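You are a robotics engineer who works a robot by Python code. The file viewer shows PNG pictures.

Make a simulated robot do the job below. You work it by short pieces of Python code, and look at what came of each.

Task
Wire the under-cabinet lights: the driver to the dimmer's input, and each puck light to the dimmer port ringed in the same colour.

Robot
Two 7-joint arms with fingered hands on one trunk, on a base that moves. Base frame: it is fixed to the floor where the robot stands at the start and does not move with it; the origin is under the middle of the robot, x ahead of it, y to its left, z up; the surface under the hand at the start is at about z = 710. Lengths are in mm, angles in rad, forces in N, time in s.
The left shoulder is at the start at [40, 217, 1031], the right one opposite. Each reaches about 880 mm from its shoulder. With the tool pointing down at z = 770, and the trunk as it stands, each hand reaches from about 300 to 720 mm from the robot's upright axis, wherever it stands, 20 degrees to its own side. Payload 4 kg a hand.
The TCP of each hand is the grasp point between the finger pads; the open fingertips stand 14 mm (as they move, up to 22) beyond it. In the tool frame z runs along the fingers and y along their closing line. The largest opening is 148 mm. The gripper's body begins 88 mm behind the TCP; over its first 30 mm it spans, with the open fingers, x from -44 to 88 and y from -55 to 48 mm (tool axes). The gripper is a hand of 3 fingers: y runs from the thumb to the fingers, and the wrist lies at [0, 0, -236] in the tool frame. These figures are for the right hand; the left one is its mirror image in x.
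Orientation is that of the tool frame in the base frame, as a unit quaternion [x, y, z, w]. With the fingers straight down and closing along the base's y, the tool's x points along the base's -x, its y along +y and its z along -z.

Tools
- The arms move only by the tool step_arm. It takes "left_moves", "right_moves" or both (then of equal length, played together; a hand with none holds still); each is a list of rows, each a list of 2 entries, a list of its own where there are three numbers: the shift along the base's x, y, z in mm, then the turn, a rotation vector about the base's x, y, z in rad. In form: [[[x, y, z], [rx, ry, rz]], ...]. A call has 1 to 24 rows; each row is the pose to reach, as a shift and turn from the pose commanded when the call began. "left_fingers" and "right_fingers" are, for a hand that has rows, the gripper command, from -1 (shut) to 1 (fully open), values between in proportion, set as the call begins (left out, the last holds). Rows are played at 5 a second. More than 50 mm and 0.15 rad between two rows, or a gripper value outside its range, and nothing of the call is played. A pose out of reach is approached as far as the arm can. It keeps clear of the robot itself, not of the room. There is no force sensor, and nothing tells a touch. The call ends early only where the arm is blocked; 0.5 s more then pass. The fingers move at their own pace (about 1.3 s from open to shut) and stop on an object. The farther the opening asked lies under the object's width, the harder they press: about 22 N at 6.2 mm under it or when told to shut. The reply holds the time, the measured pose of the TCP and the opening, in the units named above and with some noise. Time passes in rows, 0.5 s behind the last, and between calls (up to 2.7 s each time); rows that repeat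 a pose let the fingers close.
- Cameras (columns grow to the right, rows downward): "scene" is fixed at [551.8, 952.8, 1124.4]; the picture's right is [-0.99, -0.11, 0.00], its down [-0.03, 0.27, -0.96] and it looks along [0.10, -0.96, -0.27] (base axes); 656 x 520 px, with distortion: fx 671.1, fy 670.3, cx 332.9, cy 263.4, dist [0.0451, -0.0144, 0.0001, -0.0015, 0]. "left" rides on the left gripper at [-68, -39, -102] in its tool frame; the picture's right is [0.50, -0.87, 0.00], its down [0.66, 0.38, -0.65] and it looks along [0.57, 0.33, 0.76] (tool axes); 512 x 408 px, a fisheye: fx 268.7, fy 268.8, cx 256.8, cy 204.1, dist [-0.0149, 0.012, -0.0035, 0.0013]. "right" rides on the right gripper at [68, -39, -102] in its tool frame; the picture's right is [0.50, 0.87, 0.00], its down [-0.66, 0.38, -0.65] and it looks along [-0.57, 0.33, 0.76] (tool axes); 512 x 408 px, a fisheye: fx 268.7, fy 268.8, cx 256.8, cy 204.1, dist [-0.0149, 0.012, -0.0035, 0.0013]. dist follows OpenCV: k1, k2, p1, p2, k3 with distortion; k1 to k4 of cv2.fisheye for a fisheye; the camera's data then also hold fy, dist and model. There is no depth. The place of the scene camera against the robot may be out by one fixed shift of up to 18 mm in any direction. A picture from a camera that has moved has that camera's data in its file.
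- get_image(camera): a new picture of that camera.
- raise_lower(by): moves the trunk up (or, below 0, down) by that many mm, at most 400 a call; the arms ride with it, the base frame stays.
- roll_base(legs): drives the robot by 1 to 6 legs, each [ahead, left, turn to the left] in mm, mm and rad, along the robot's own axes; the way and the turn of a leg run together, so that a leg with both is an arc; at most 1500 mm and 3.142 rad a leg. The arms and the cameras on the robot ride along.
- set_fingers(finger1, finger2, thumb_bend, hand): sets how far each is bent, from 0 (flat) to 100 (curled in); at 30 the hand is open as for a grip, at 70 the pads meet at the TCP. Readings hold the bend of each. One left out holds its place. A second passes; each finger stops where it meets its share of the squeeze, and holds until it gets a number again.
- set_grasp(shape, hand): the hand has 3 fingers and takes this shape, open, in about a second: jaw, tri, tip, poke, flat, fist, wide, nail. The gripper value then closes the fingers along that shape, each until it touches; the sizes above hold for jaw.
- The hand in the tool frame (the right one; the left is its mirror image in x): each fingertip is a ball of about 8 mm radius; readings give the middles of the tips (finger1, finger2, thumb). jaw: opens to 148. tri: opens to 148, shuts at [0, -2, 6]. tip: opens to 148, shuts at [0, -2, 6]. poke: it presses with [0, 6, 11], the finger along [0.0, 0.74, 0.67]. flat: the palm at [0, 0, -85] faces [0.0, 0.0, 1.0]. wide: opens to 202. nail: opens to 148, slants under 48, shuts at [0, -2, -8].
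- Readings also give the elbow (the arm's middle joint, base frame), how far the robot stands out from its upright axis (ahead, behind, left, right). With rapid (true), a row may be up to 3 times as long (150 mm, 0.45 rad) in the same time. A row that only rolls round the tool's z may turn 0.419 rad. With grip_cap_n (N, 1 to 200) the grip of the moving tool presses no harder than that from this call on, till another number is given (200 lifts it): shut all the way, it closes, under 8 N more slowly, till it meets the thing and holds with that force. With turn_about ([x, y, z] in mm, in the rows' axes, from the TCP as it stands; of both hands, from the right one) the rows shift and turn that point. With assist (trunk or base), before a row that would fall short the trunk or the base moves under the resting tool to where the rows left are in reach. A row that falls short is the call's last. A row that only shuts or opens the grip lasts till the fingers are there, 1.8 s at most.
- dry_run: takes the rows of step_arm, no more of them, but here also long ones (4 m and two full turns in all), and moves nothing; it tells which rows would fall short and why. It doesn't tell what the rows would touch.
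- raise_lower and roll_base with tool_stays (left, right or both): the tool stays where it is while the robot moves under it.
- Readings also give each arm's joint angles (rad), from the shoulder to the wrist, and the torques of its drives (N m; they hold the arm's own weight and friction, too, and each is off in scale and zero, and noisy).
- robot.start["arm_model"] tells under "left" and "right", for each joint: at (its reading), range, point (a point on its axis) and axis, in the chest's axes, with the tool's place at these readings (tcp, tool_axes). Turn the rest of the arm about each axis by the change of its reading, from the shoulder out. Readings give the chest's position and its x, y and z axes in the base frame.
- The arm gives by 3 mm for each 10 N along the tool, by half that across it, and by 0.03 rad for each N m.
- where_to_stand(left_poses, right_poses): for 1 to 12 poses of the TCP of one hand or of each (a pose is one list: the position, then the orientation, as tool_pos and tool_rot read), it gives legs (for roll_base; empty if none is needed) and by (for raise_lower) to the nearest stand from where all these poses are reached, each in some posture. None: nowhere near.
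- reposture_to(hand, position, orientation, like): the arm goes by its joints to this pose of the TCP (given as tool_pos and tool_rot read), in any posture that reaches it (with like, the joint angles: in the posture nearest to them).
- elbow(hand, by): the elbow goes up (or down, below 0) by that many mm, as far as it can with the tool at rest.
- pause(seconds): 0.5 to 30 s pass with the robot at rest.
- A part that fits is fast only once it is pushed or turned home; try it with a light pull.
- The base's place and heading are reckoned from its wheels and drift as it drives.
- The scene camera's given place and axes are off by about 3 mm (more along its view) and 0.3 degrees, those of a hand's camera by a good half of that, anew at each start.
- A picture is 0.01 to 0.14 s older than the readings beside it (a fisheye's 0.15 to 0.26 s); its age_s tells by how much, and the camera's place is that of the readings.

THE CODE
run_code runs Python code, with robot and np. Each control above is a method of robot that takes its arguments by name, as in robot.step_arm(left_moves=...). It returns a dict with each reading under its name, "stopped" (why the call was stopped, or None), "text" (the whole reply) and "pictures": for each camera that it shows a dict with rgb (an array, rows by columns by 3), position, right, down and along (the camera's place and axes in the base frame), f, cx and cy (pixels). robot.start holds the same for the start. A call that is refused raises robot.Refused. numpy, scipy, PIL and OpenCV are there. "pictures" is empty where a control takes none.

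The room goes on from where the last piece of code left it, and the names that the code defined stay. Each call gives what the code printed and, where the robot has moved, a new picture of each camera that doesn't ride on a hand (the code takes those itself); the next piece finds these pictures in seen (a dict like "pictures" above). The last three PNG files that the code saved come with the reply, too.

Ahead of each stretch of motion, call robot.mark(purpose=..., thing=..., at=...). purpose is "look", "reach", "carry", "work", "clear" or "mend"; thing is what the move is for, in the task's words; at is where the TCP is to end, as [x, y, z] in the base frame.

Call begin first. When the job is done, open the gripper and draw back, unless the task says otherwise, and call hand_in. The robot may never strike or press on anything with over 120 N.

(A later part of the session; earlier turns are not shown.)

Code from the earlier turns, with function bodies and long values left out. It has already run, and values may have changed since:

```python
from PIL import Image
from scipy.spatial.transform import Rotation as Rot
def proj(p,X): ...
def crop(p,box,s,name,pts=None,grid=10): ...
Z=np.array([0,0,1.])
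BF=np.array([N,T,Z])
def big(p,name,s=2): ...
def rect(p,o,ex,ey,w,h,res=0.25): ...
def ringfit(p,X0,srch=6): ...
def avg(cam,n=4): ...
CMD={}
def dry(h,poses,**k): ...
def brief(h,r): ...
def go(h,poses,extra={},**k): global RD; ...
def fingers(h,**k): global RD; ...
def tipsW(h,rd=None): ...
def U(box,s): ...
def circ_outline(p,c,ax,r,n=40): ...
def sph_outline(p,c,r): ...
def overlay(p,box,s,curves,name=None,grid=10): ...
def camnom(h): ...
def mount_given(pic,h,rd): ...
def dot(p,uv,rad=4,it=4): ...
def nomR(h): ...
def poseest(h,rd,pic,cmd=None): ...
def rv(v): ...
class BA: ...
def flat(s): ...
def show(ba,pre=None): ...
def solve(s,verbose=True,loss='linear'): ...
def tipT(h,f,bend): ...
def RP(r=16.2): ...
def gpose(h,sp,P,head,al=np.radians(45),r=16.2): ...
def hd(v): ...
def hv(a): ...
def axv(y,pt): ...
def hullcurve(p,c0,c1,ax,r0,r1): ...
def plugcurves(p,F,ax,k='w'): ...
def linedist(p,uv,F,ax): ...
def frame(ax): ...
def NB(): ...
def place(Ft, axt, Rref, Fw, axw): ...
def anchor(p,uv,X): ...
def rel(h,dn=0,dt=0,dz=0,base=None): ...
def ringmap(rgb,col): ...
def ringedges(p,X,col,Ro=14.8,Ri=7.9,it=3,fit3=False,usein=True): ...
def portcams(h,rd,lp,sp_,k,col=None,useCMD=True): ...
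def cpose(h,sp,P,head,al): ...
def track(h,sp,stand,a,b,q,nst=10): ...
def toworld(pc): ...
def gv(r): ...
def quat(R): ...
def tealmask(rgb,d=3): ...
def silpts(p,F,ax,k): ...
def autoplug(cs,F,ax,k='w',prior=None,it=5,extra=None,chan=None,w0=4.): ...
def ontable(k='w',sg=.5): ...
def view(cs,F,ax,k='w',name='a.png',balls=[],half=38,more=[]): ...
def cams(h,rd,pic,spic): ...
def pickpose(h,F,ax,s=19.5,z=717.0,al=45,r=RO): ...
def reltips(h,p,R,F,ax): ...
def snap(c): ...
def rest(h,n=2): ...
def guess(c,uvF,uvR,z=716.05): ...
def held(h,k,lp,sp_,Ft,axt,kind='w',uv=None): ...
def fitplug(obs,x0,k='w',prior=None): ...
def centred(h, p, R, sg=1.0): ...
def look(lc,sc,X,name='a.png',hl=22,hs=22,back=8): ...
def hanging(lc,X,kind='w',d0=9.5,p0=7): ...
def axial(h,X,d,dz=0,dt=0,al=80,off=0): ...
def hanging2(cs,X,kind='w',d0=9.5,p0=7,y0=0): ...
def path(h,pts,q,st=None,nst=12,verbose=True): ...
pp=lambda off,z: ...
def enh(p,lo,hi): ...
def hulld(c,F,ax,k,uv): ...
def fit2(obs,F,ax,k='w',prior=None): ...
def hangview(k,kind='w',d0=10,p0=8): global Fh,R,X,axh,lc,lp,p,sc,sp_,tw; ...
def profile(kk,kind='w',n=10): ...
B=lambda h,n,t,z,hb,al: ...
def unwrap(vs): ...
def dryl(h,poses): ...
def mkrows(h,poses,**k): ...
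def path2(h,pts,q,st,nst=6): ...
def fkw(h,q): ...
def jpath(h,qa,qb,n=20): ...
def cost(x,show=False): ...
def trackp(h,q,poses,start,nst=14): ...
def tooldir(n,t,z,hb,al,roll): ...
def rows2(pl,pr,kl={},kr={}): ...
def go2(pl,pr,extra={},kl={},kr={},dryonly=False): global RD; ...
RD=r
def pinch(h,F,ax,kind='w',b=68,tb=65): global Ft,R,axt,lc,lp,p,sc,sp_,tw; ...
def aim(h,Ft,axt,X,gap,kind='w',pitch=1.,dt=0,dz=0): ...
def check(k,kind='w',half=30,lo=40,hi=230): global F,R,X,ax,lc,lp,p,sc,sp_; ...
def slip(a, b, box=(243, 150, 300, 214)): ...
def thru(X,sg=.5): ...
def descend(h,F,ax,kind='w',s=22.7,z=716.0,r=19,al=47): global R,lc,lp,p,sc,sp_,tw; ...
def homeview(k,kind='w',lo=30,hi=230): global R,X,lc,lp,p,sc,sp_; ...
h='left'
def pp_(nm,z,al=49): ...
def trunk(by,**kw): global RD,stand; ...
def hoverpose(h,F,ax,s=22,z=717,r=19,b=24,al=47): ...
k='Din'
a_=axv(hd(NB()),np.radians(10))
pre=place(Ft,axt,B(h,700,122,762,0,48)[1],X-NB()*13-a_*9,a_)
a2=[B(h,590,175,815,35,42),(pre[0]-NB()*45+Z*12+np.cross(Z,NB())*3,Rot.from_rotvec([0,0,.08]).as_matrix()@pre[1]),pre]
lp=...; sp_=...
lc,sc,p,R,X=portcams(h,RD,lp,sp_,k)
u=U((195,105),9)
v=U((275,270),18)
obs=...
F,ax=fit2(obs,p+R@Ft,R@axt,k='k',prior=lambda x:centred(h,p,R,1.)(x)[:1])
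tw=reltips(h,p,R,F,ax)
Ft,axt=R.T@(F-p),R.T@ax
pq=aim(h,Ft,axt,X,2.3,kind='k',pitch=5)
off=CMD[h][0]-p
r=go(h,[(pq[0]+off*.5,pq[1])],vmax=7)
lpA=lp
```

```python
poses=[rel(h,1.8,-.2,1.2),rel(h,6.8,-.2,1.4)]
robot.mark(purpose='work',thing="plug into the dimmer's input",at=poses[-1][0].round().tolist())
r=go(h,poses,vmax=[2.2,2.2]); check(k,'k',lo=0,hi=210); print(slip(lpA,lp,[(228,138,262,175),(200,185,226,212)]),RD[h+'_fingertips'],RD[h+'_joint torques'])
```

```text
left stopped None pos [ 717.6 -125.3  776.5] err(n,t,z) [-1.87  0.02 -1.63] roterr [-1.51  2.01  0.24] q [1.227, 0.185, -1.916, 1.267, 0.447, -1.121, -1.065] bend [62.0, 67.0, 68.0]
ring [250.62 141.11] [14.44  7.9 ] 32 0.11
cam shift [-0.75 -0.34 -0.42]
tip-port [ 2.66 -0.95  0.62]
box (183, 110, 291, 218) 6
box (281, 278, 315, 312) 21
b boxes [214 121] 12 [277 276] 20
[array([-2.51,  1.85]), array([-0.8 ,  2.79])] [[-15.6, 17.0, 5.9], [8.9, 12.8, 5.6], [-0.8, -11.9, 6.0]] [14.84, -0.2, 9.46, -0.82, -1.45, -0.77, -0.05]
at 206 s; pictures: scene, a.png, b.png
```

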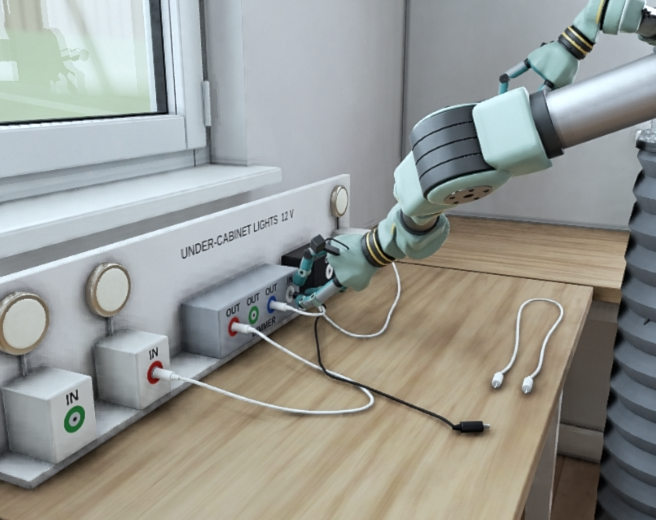

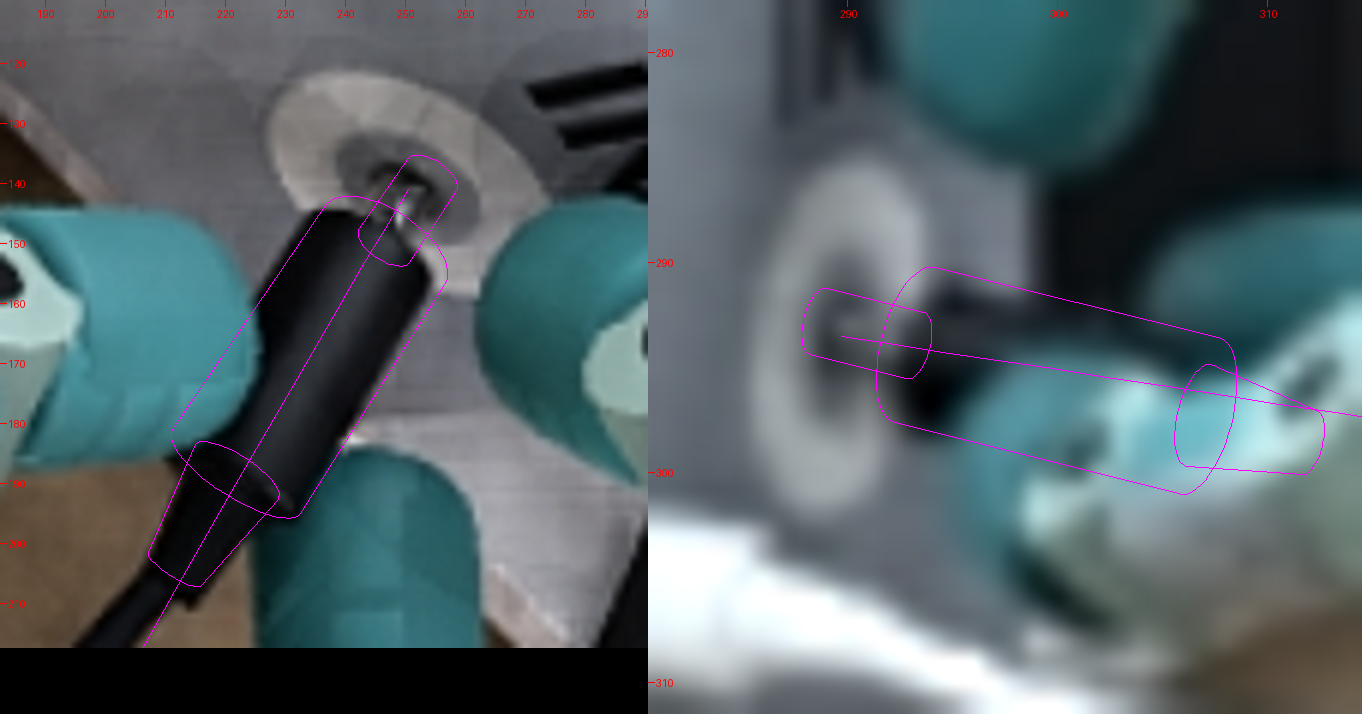

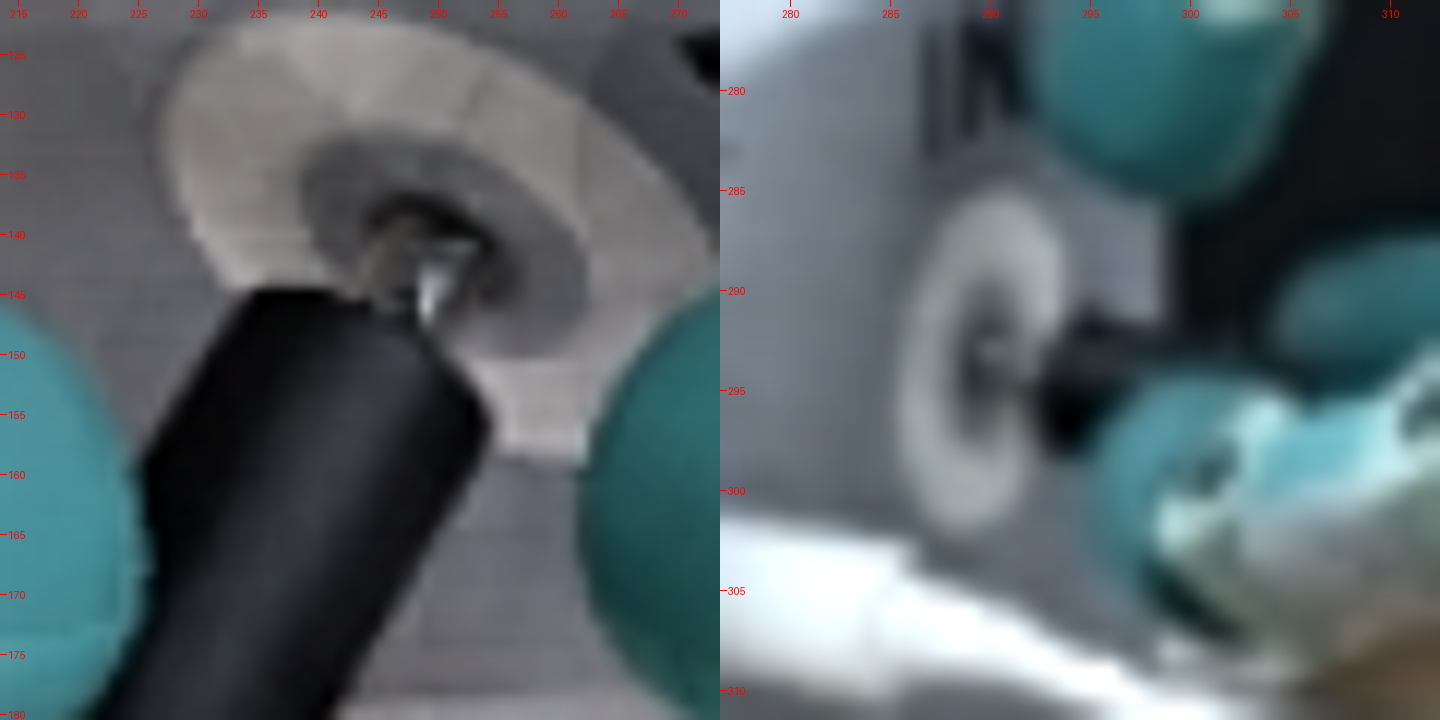

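```python
def fitblack(F0,a0,pr=None,half=30):
    F_,a_=autoplug([lc],F0,a0,k='k',prior=lambda x:np.r_[(x[:3]-F0)/3,(x[3]-hd(a0))/.15,(x[4]-np.arcsin(a0[2]))/.1,centred(h,p,R,.7)(x)[:1],pr(x) if pr else []],w0=3)
    print('tip-port',BF@(F_+a_*9-X)); tw=reltips(h,p,R,F_,a_); view([enh(lc,0,200),enh(sc,0,200)],F_,a_,k='k',half=half,more=[[X-NB()*s_ for s_ in range(0,70,5)]]); return F_,a_
F,ax=fitblack(F-ax*1.5,ax)
lp6=avg(h,6); sp6=avg('scene',10); crop(enh(lp6,0,180),(232,128,266,158),30,'b.png',grid=2); crop(enh(sp6,0,200),(282,283,304,303),45,'c.png',grid=2)
```

```text
F [736.51 123.93 761.38] yawB 3.9 pitch 5.2 sd [0.5  1.04 1.28] [2.47 3.75] n [14] rms 0.26
tip-port [0.76 0.61 0.27]
tips rel [[-19.6, 12.4, 0.1], [-21.4, -12.2, 3.5], [-4.8, -5.3, 23.0]]
box (180, 111, 290, 221) 6
box (282, 278, 316, 312) 21
at 206 s; pictures: a.png, b.png, c.png
```

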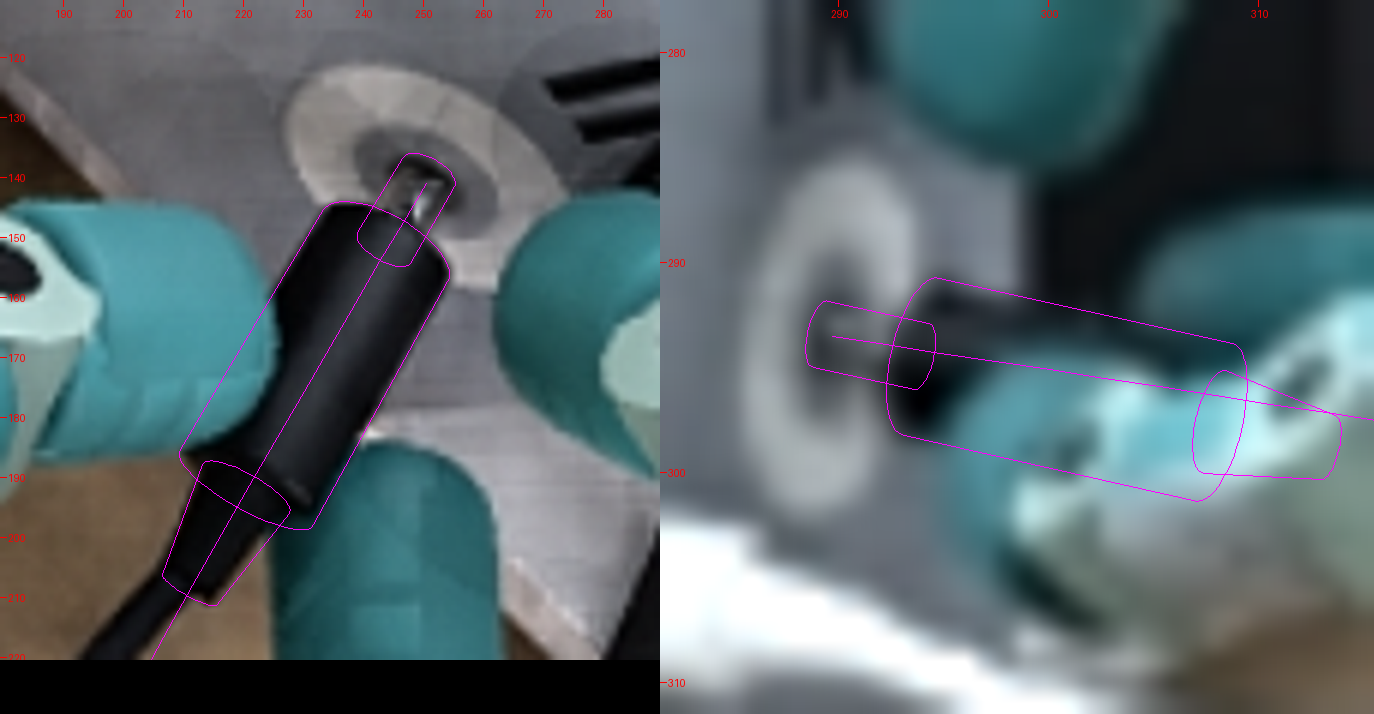

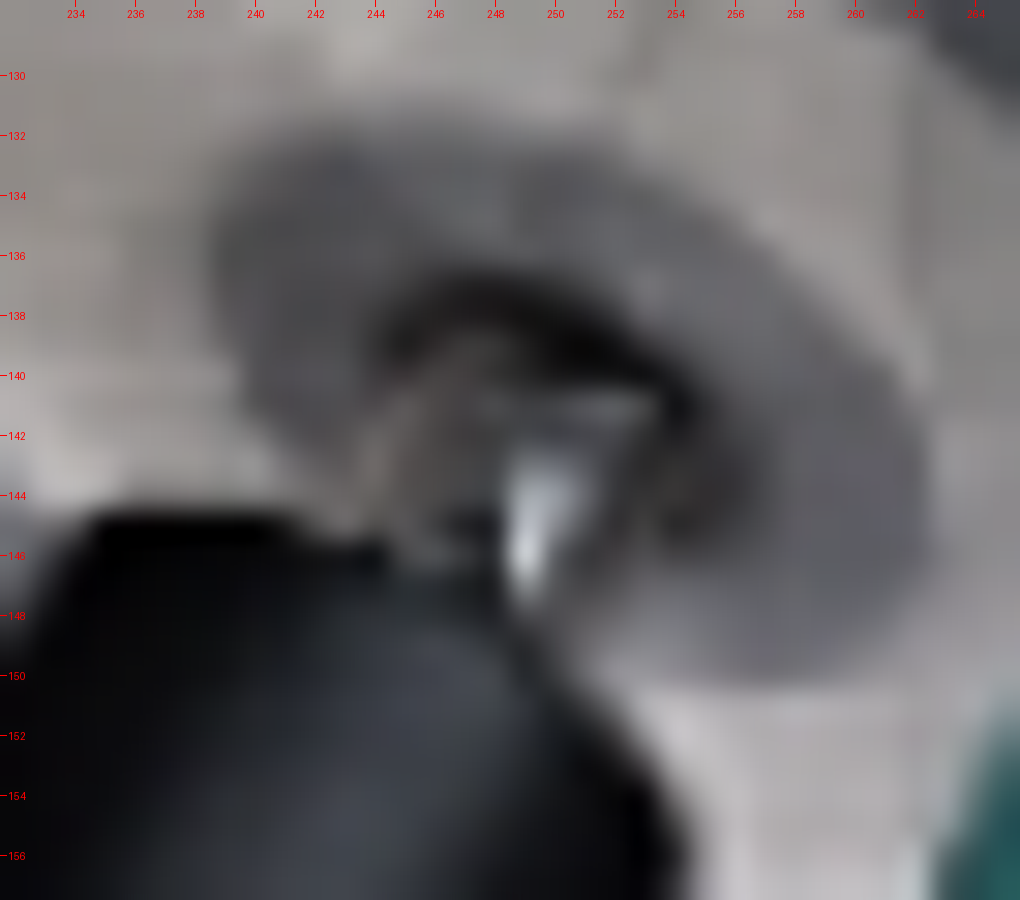

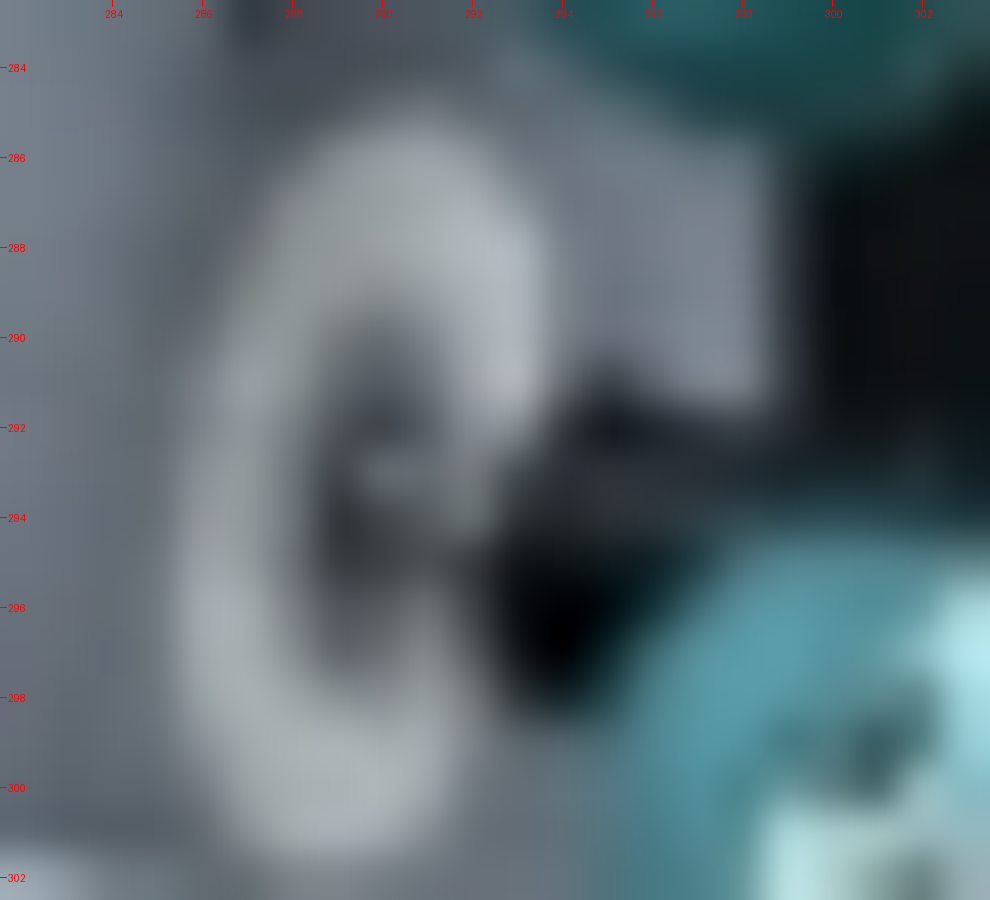

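```python
def pivot(h,deg,dn=0,dt=0,dz=0,yaw=0):
    p0,R0=CMD[h]; m=np.mean(np.array(RD[h+'_fingertips'])[:2],0); P=p0+R0@m; nb=NB(); tb=np.cross(Z,nb)
    R1=Rot.from_rotvec(Z*np.radians(yaw)).as_matrix()@Rot.from_rotvec(-tb*np.radians(deg)).as_matrix()@R0
    return P+nb*dn+tb*dt+Z*dz-R1@m,R1
lpB=lp
r=go(h,[pivot(h,13,0,1.6,2.4)],vmax=3,wmax=.05)
def lookk(k):
    global lp,sp_,lc,sc,p,R,X
    lp,sp_=rest(h); lp=avg(h,4); sp_=avg('scene',8); lc,sc,p,R,X=portcams(h,RD,lp,sp_,k); print(RD[h+'_fingertips'],RD[h+'_joint torques'])
    a=proj(lc,X-NB()*18).round().astype(int); b=proj(sc,X-NB()*16).round().astype(int)
    i1=crop(enh(lc,0,200),(a[0]-45,a[1]-45,a[0]+45,a[1]+45),8,None,grid=5); i2=crop(enh(sc,0,200),(b[0]-20,b[1]-20,b[0]+20,b[1]+20),18,None,grid=5)
    W=Image.new('RGB',(1440,720)); W.paste(i1,(0,0)); W.paste(i2,(720,0)); W.save('b.png'); print('b boxes',a-45,8,b-20,18)
lookk(k); F,ax=fitblack(X-NB()*8,axv(hd(NB()),.03))
```

```text
left stopped None pos [ 716.1 -122.4  779.3] err(n,t,z) [-0.67  0.67 -1.43] roterr [ 1.95  5.05 -1.19] q [1.121, 0.187, -1.901, 1.251, 0.12, -1.239, -0.869] bend [62.0, 67.0, 68.0]
ring [241.42 148.4 ] [14.47  7.9 ] 34 0.1
cam shift [-0.53  0.1  -0.7 ]
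[[-15.6, 17.0, 5.9], [8.9, 12.8, 5.6], [-0.8, -11.9, 6.0]] [13.19, -0.75, 7.94, -0.16, -1.38, -0.96, -0.01]
b boxes [187 126] 8 [278 275] 18
F [737.87 123.29 760.62] yawB -4.7 pitch 0.9 sd [0.58 0.79 0.68] [1.15 2.04] n [13] rms 0.53
tip-port [ 2.15 -1.37 -1.17]
tips rel [[-21.5, 12.3, 1.6], [-20.6, -12.3, 4.6], [-11.6, -3.7, 28.0]]
box (178, 117, 282, 221) 7
box (281, 278, 315, 312) 21
at 208 s; pictures: scene, b.png, a.png
```

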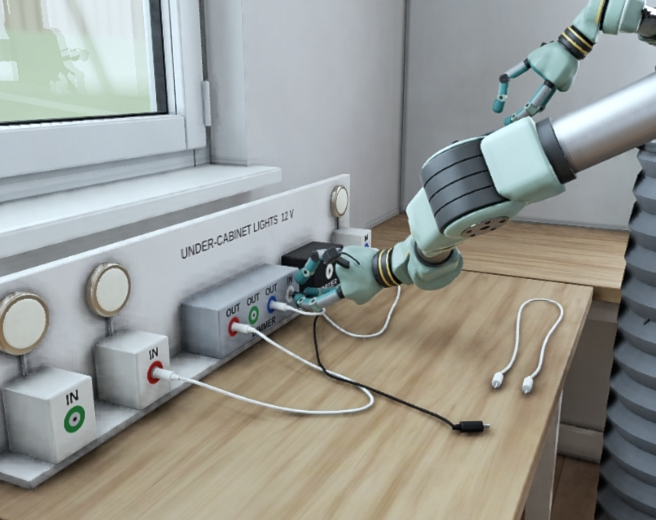

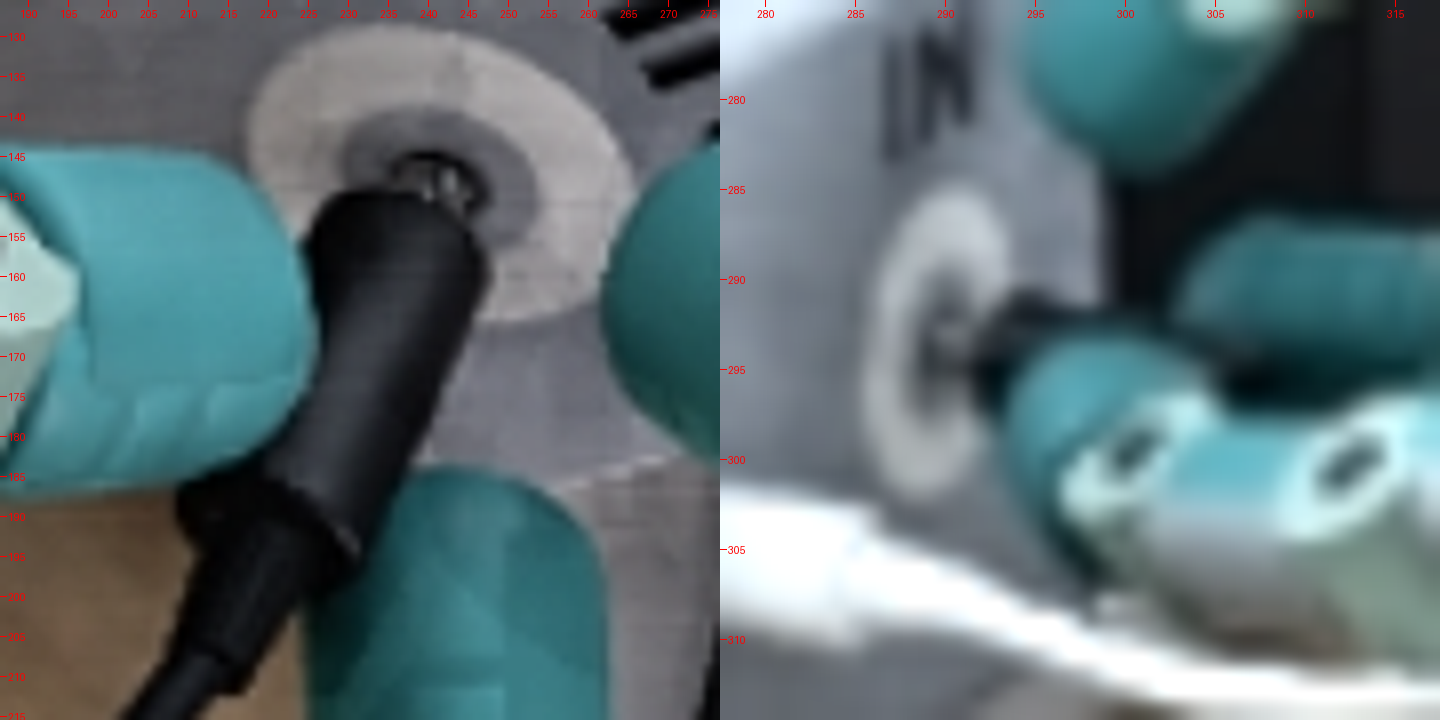

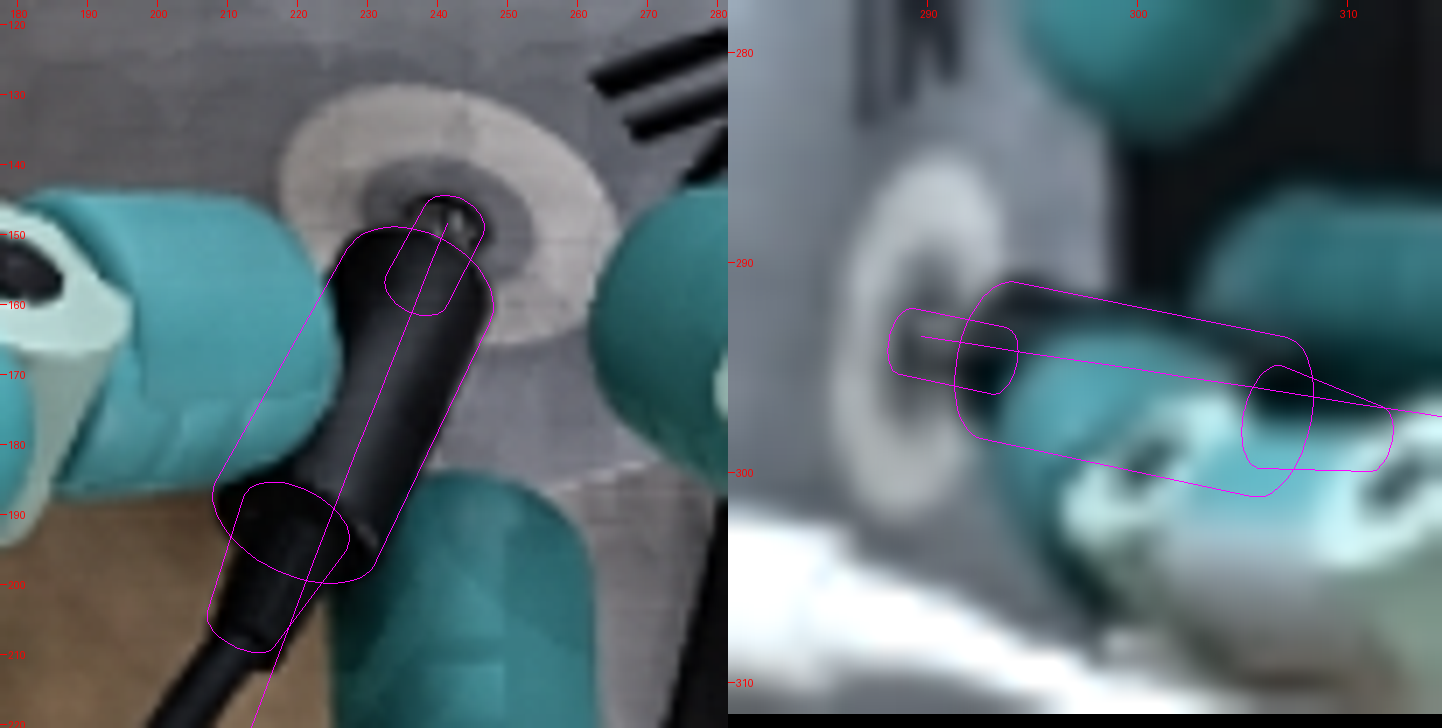

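```python
F,ax=fitblack(F,ax,pr=thru(X,.3)); print([(BF@(t_-X)).round(1) for t_ in tw], 'hand alpha',np.degrees(np.arccos(-R[2,2])))
```

```text
F [736.52 124.41 761.77] yawB -4.0 pitch -0.1 sd [0.52 0.53 0.38] [1.18 1.92] n [14] rms 0.53
tip-port [ 0.81 -0.15 -0.17]
tips rel [[-20.0, 11.5, 0.1], [-19.4, -13.1, 3.1], [-10.7, -4.6, 26.7]]
box (177, 116, 283, 222) 7
box (281, 278, 315, 312) 21
[array([-41.5,  12.8,  -5.6]), array([-43. , -11.8,  -3.4]), array([-28.2,  -5.4,  16.8])] hand alpha 70.69650484455423
at 208 s; pictures: a.png
```

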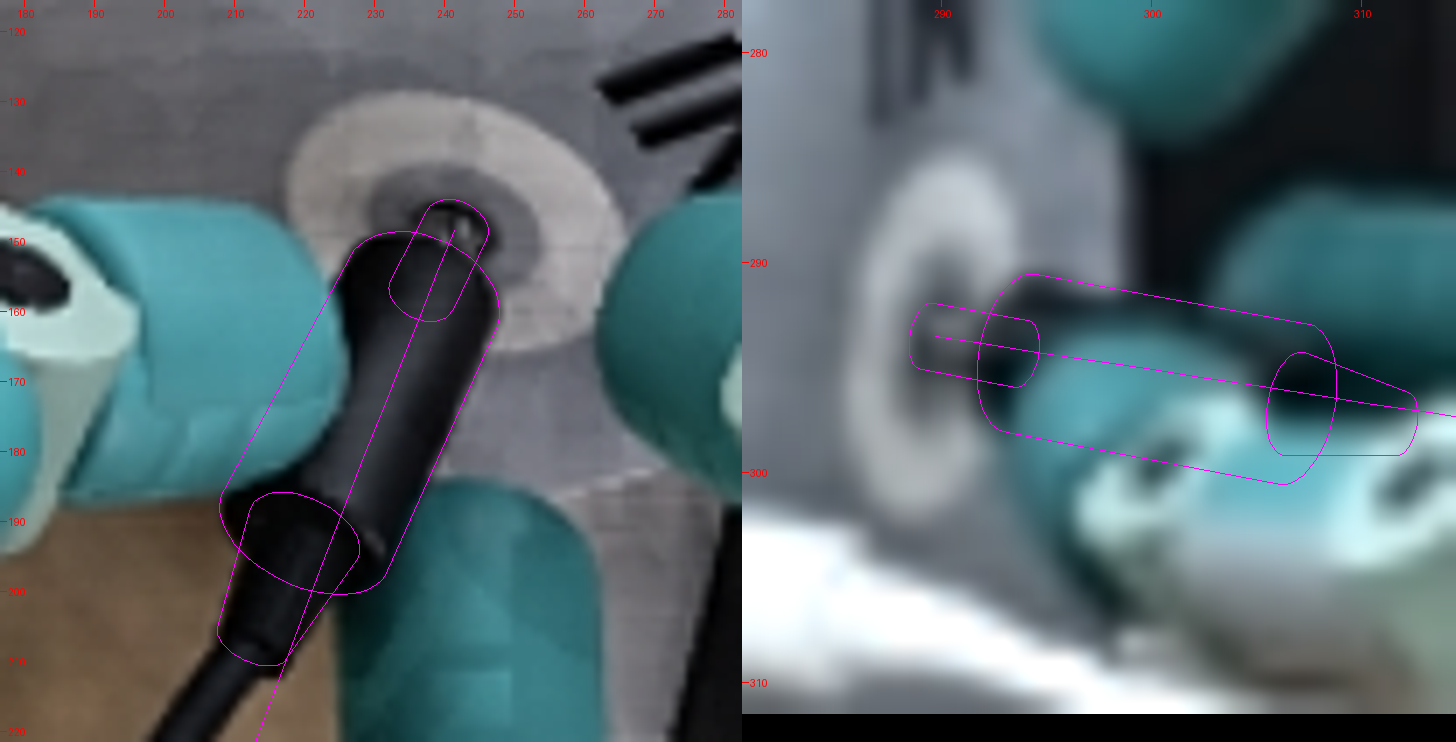

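```python
lpB=lp
r=go(h,[rel(h,1,-1.3,.2),rel(h,4,-1.5,.5)],vmax=[1.6,1.6])
lookk(k); print(slip(lpB,lp,[(200,186,232,214),(205,140,228,180)])); F,ax=fitblack(X-NB()*6,NB(),pr=thru(X,.6))
```

```text
left stopped None pos [ 717.8 -126.   779.7] err(n,t,z) [-1.88 -0.68 -1.53] roterr [ 3.22  4.03 -0.24] q [1.122, 0.178, -1.902, 1.232, 0.12, -1.229, -0.874] bend [62.0, 67.0, 68.0]
ring [236.89 150.38] [14.52  7.9 ] 35 0.09
cam shift [-0.54 -0.1  -0.55]
[[-16.0, 16.7, 5.3], [8.0, 12.5, 4.5], [-0.8, -11.9, 6.0]] [14.14, -0.85, 7.93, -0.37, -1.39, -0.75, -0.01]
b boxes [182 129] 8 [278 275] 18
[array([-1.6 ,  5.31]), array([0.26, 0.36])]
F [736.86 123.6  761.78] yawB -2.2 pitch -0.1 sd [0.54 0.62 0.49] [1.23 2.  ] n [13] rms 0.56
tip-port [ 1.17 -0.67 -0.17]
tips rel [[-17.4, 11.8, 1.6], [-18.1, -12.4, 4.8], [-8.2, -5.1, 27.7]]
box (173, 119, 281, 227) 6
box (281, 278, 315, 312) 21
at 209 s; pictures: scene, b.png, a.png
```

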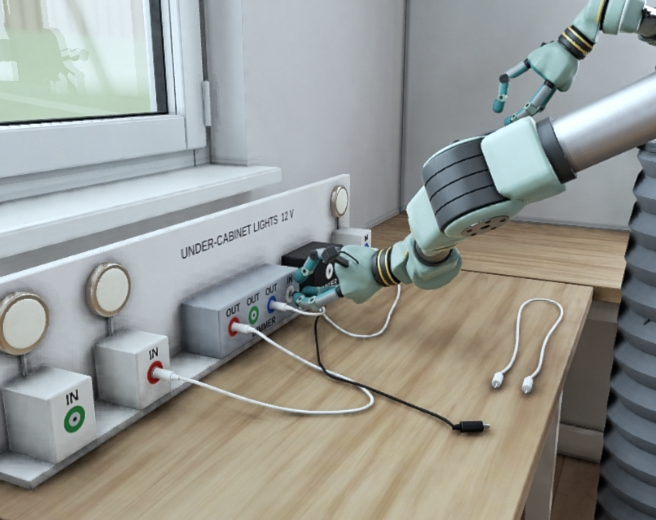

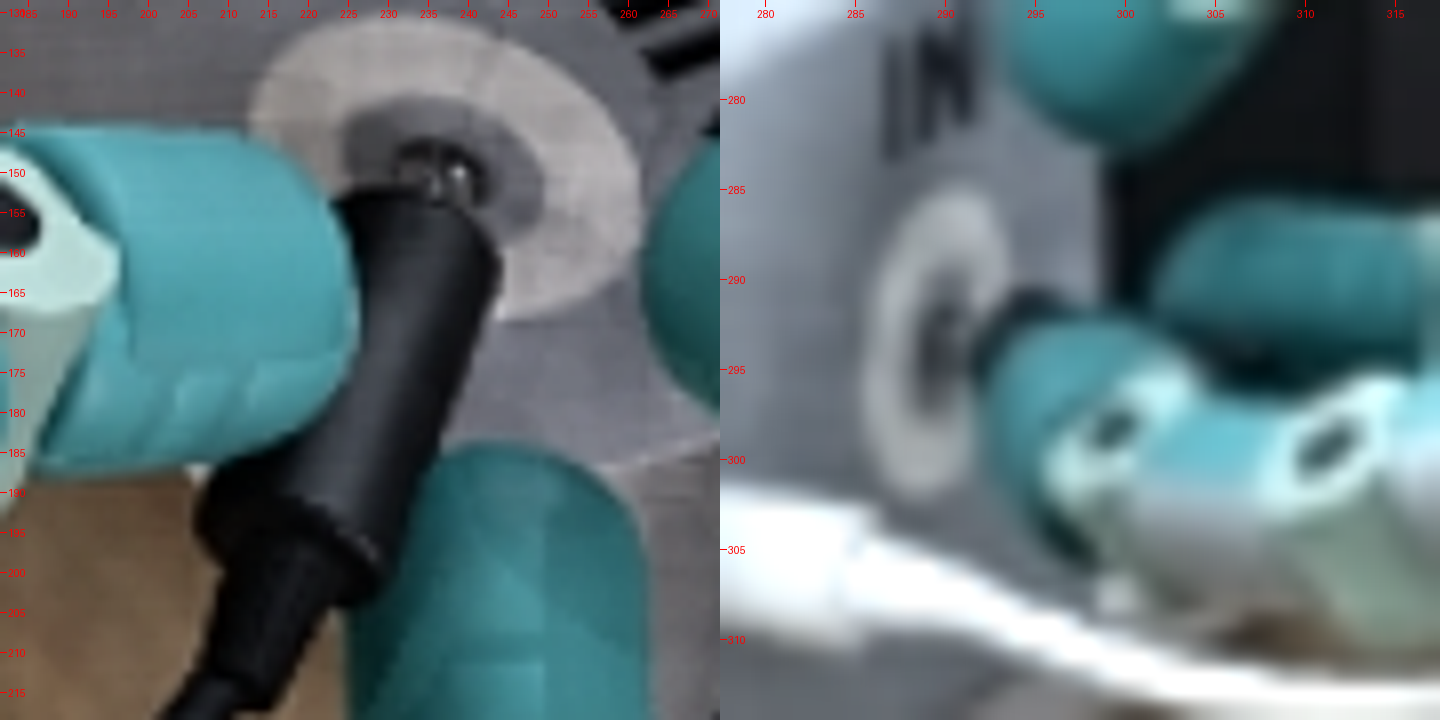

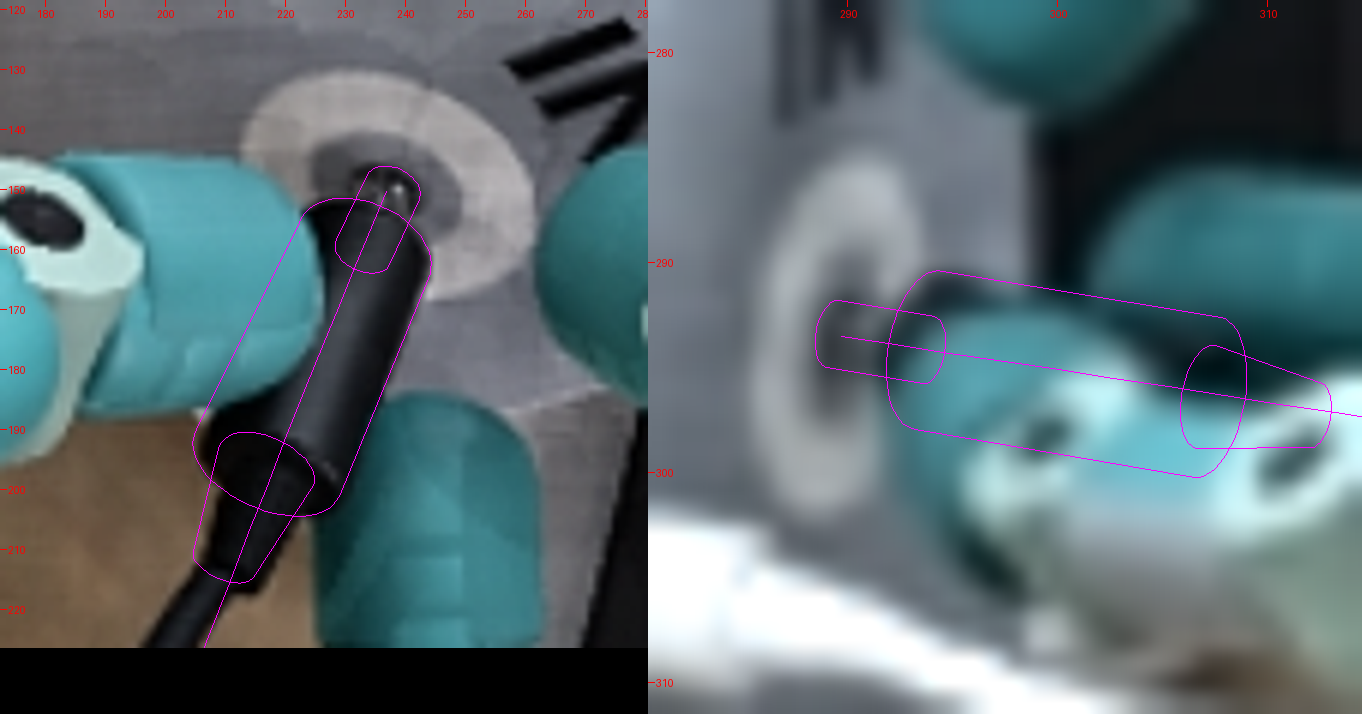

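```python
lpB=lp; FB=F
r=go(h,[rel(h,-3.8,0,0)],vmax=2)
lookk(k); print(slip(lpB,lp,[(200,190,232,218),(205,140,228,180),(222,135,255,150)])); F,ax=fitblack(F,ax,pr=thru(X,.6))
```

```text
left stopped None pos [ 716.  -126.3  779.2] err(n,t,z) [ 0.33 -1.55 -2.03] roterr [ 2.11  0.8  -2.93] q [1.119, 0.18, -1.899, 1.243, 0.119, -1.239, -0.871] bend [62.0, 67.0, 68.0]
ring [237.69 149.48] [14.71  7.9 ] 36 0.1
cam shift [ 0.65  1.11 -0.04]
[[-15.9, 16.3, 4.9], [8.0, 12.5, 4.5], [-0.8, -11.9, 6.0]] [12.53, -0.38, 7.85, 1.25, -0.97, -0.62, -0.06]
b boxes [183 127] 8 [278 275] 18
[array([-0.88, -0.78]), array([ 0.9 , -0.77]), array([ 0.66, -0.84])]
F [736.78 123.35 761.48] yawB -3.3 pitch 4.3 sd [0.55 0.68 0.49] [1.54 2.39] n [13] rms 0.93
tip-port [ 1.05 -1.08  0.24]
tips rel [[-18.5, 11.8, 3.7], [-18.3, -12.3, 6.3], [-6.9, -4.9, 28.5]]
box (173, 119, 279, 225) 7
box (281, 278, 315, 312) 21
at 210 s; pictures: scene, b.png, a.png
```

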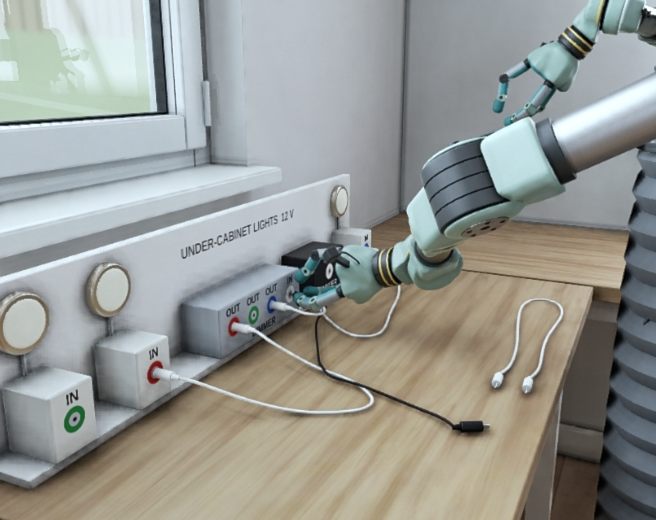

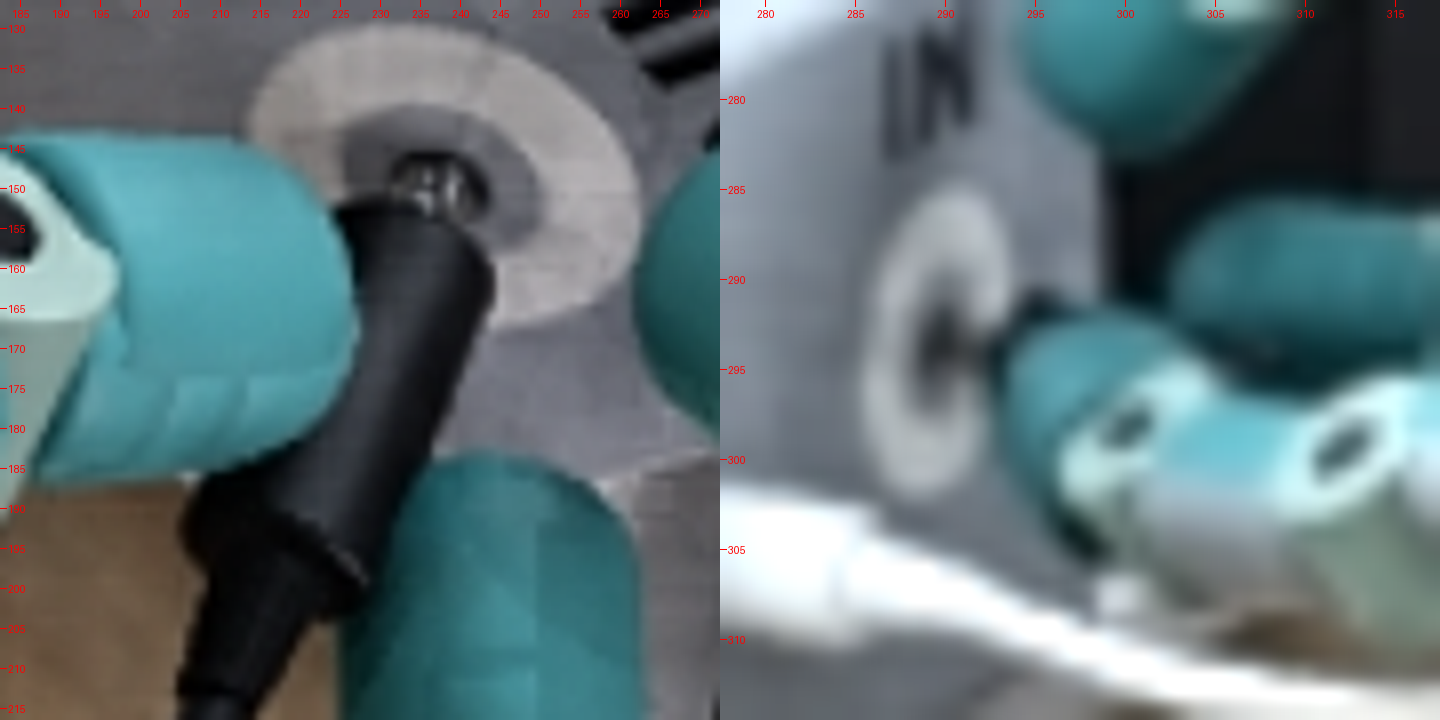

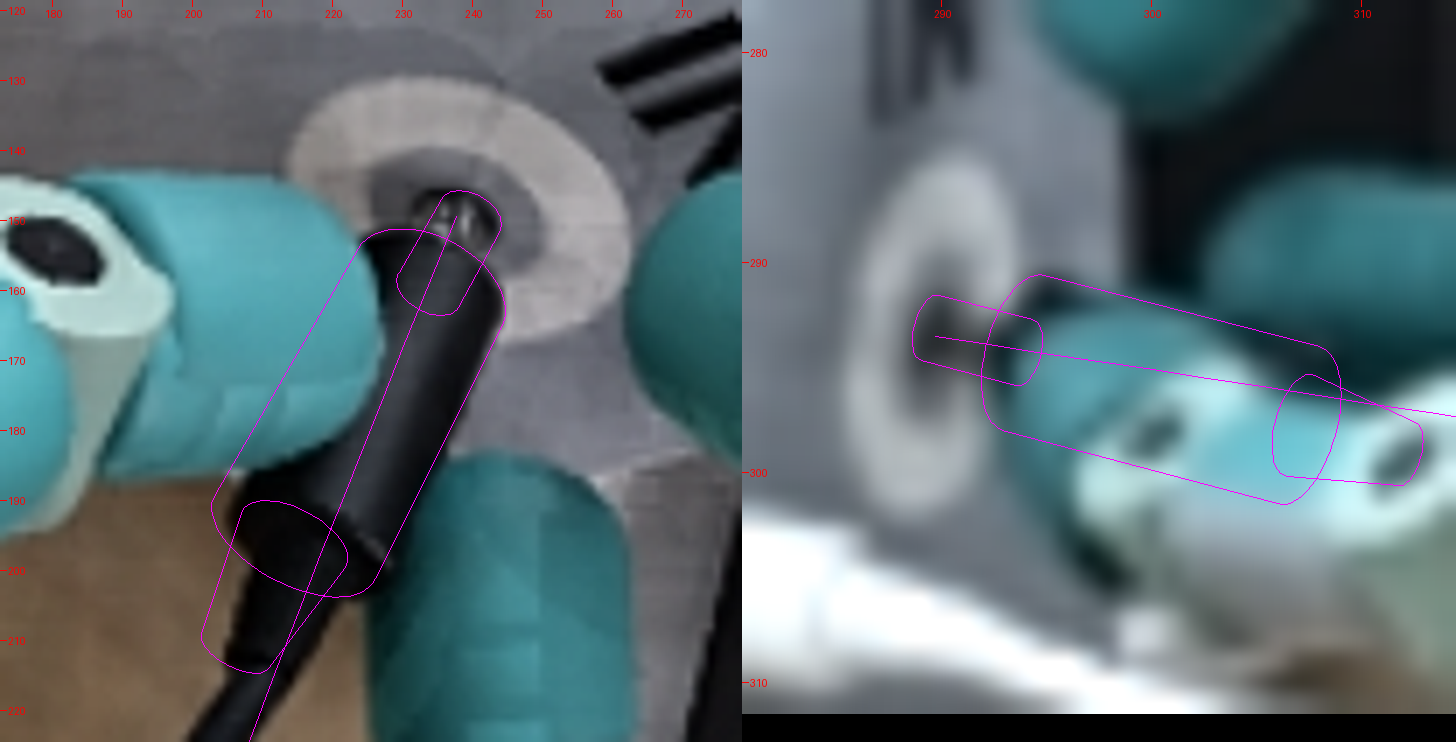

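```python
import inspect
from PIL import Image
lp=robot.get_image(camera='left')['pictures']['left']
sp=robot.get_image(camera='scene')['pictures']['scene']
Image.fromarray(lp['rgb']).resize((1024,816),Image.LANCZOS).save('a.png')
Image.fromarray(sp['rgb']).resize((1312,1040),Image.LANCZOS).save('b.png')
```

```text
at 210 s; pictures: a.png, b.png
```

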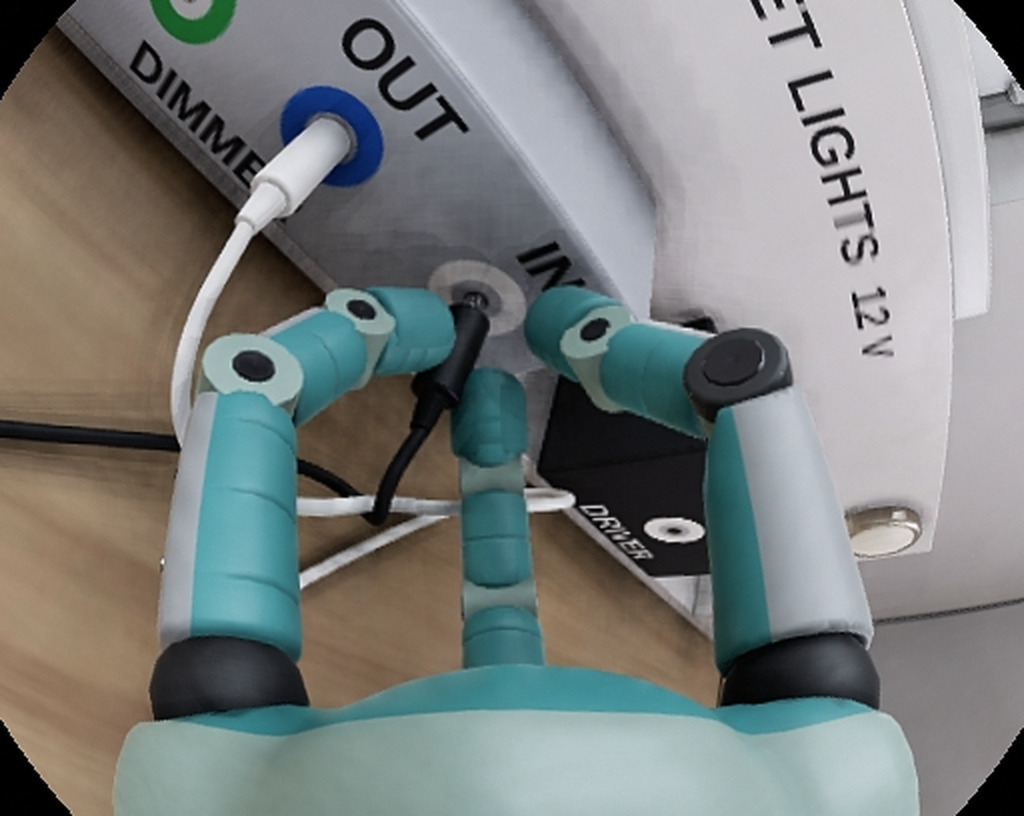

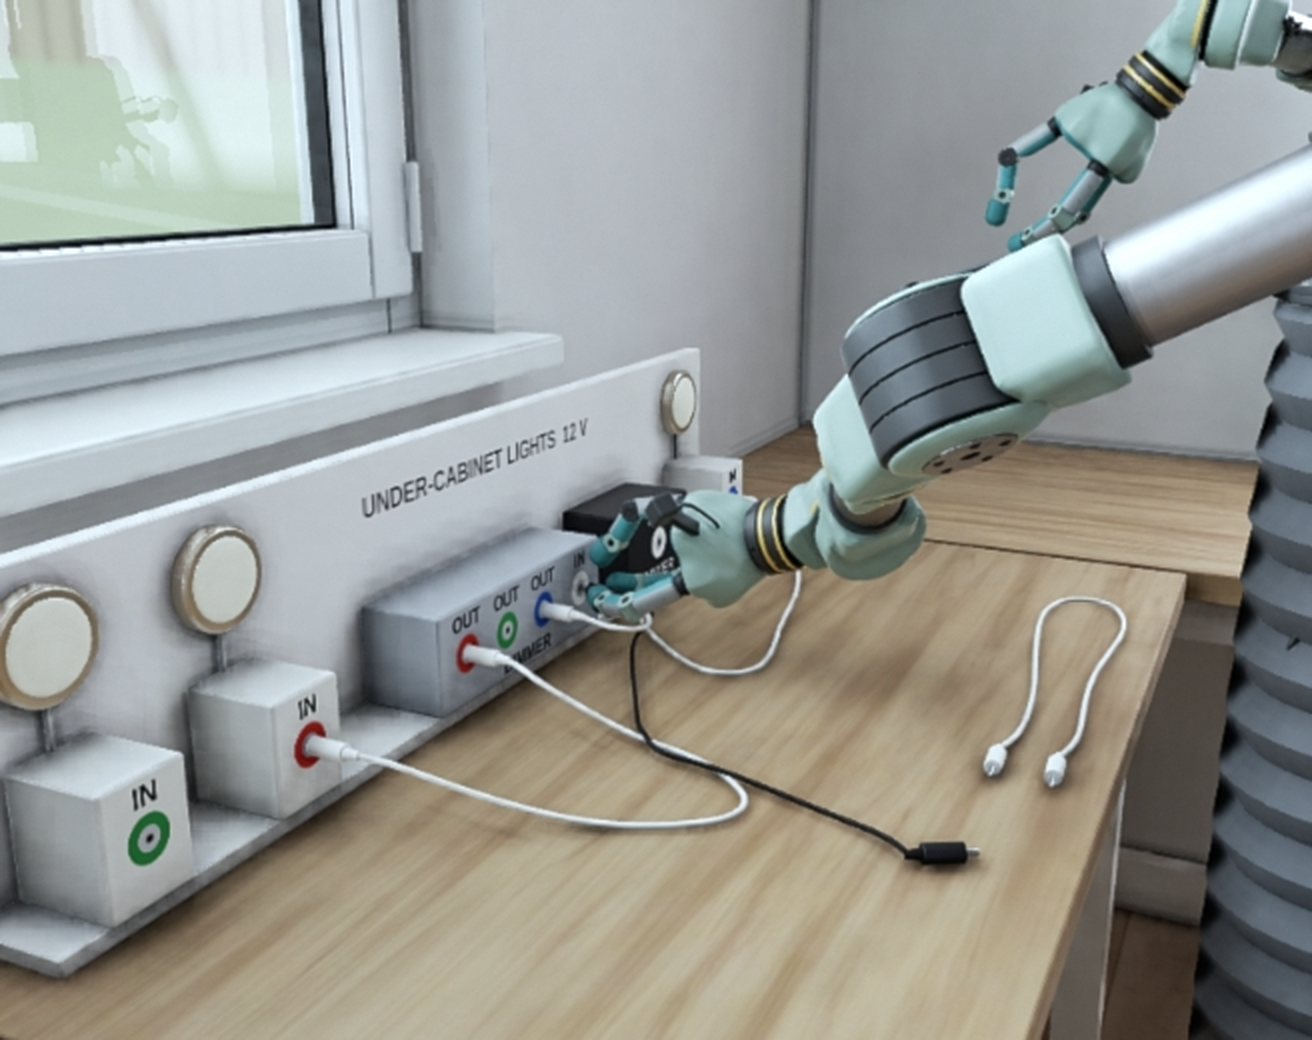

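```python
lookk('Din')
```

```text
ring [237.69 149.5 ] [14.72  7.9 ] 34 0.07
cam shift [ 0.66  1.12 -0.04]
[[-15.9, 16.3, 4.9], [8.0, 12.5, 4.5], [-0.8, -11.9, 6.0]] [12.53, -0.38, 7.85, 1.25, -0.97, -0.62, -0.06]
b boxes [183 127] 8 [278 275] 18
at 210 s; pictures: b.png
```

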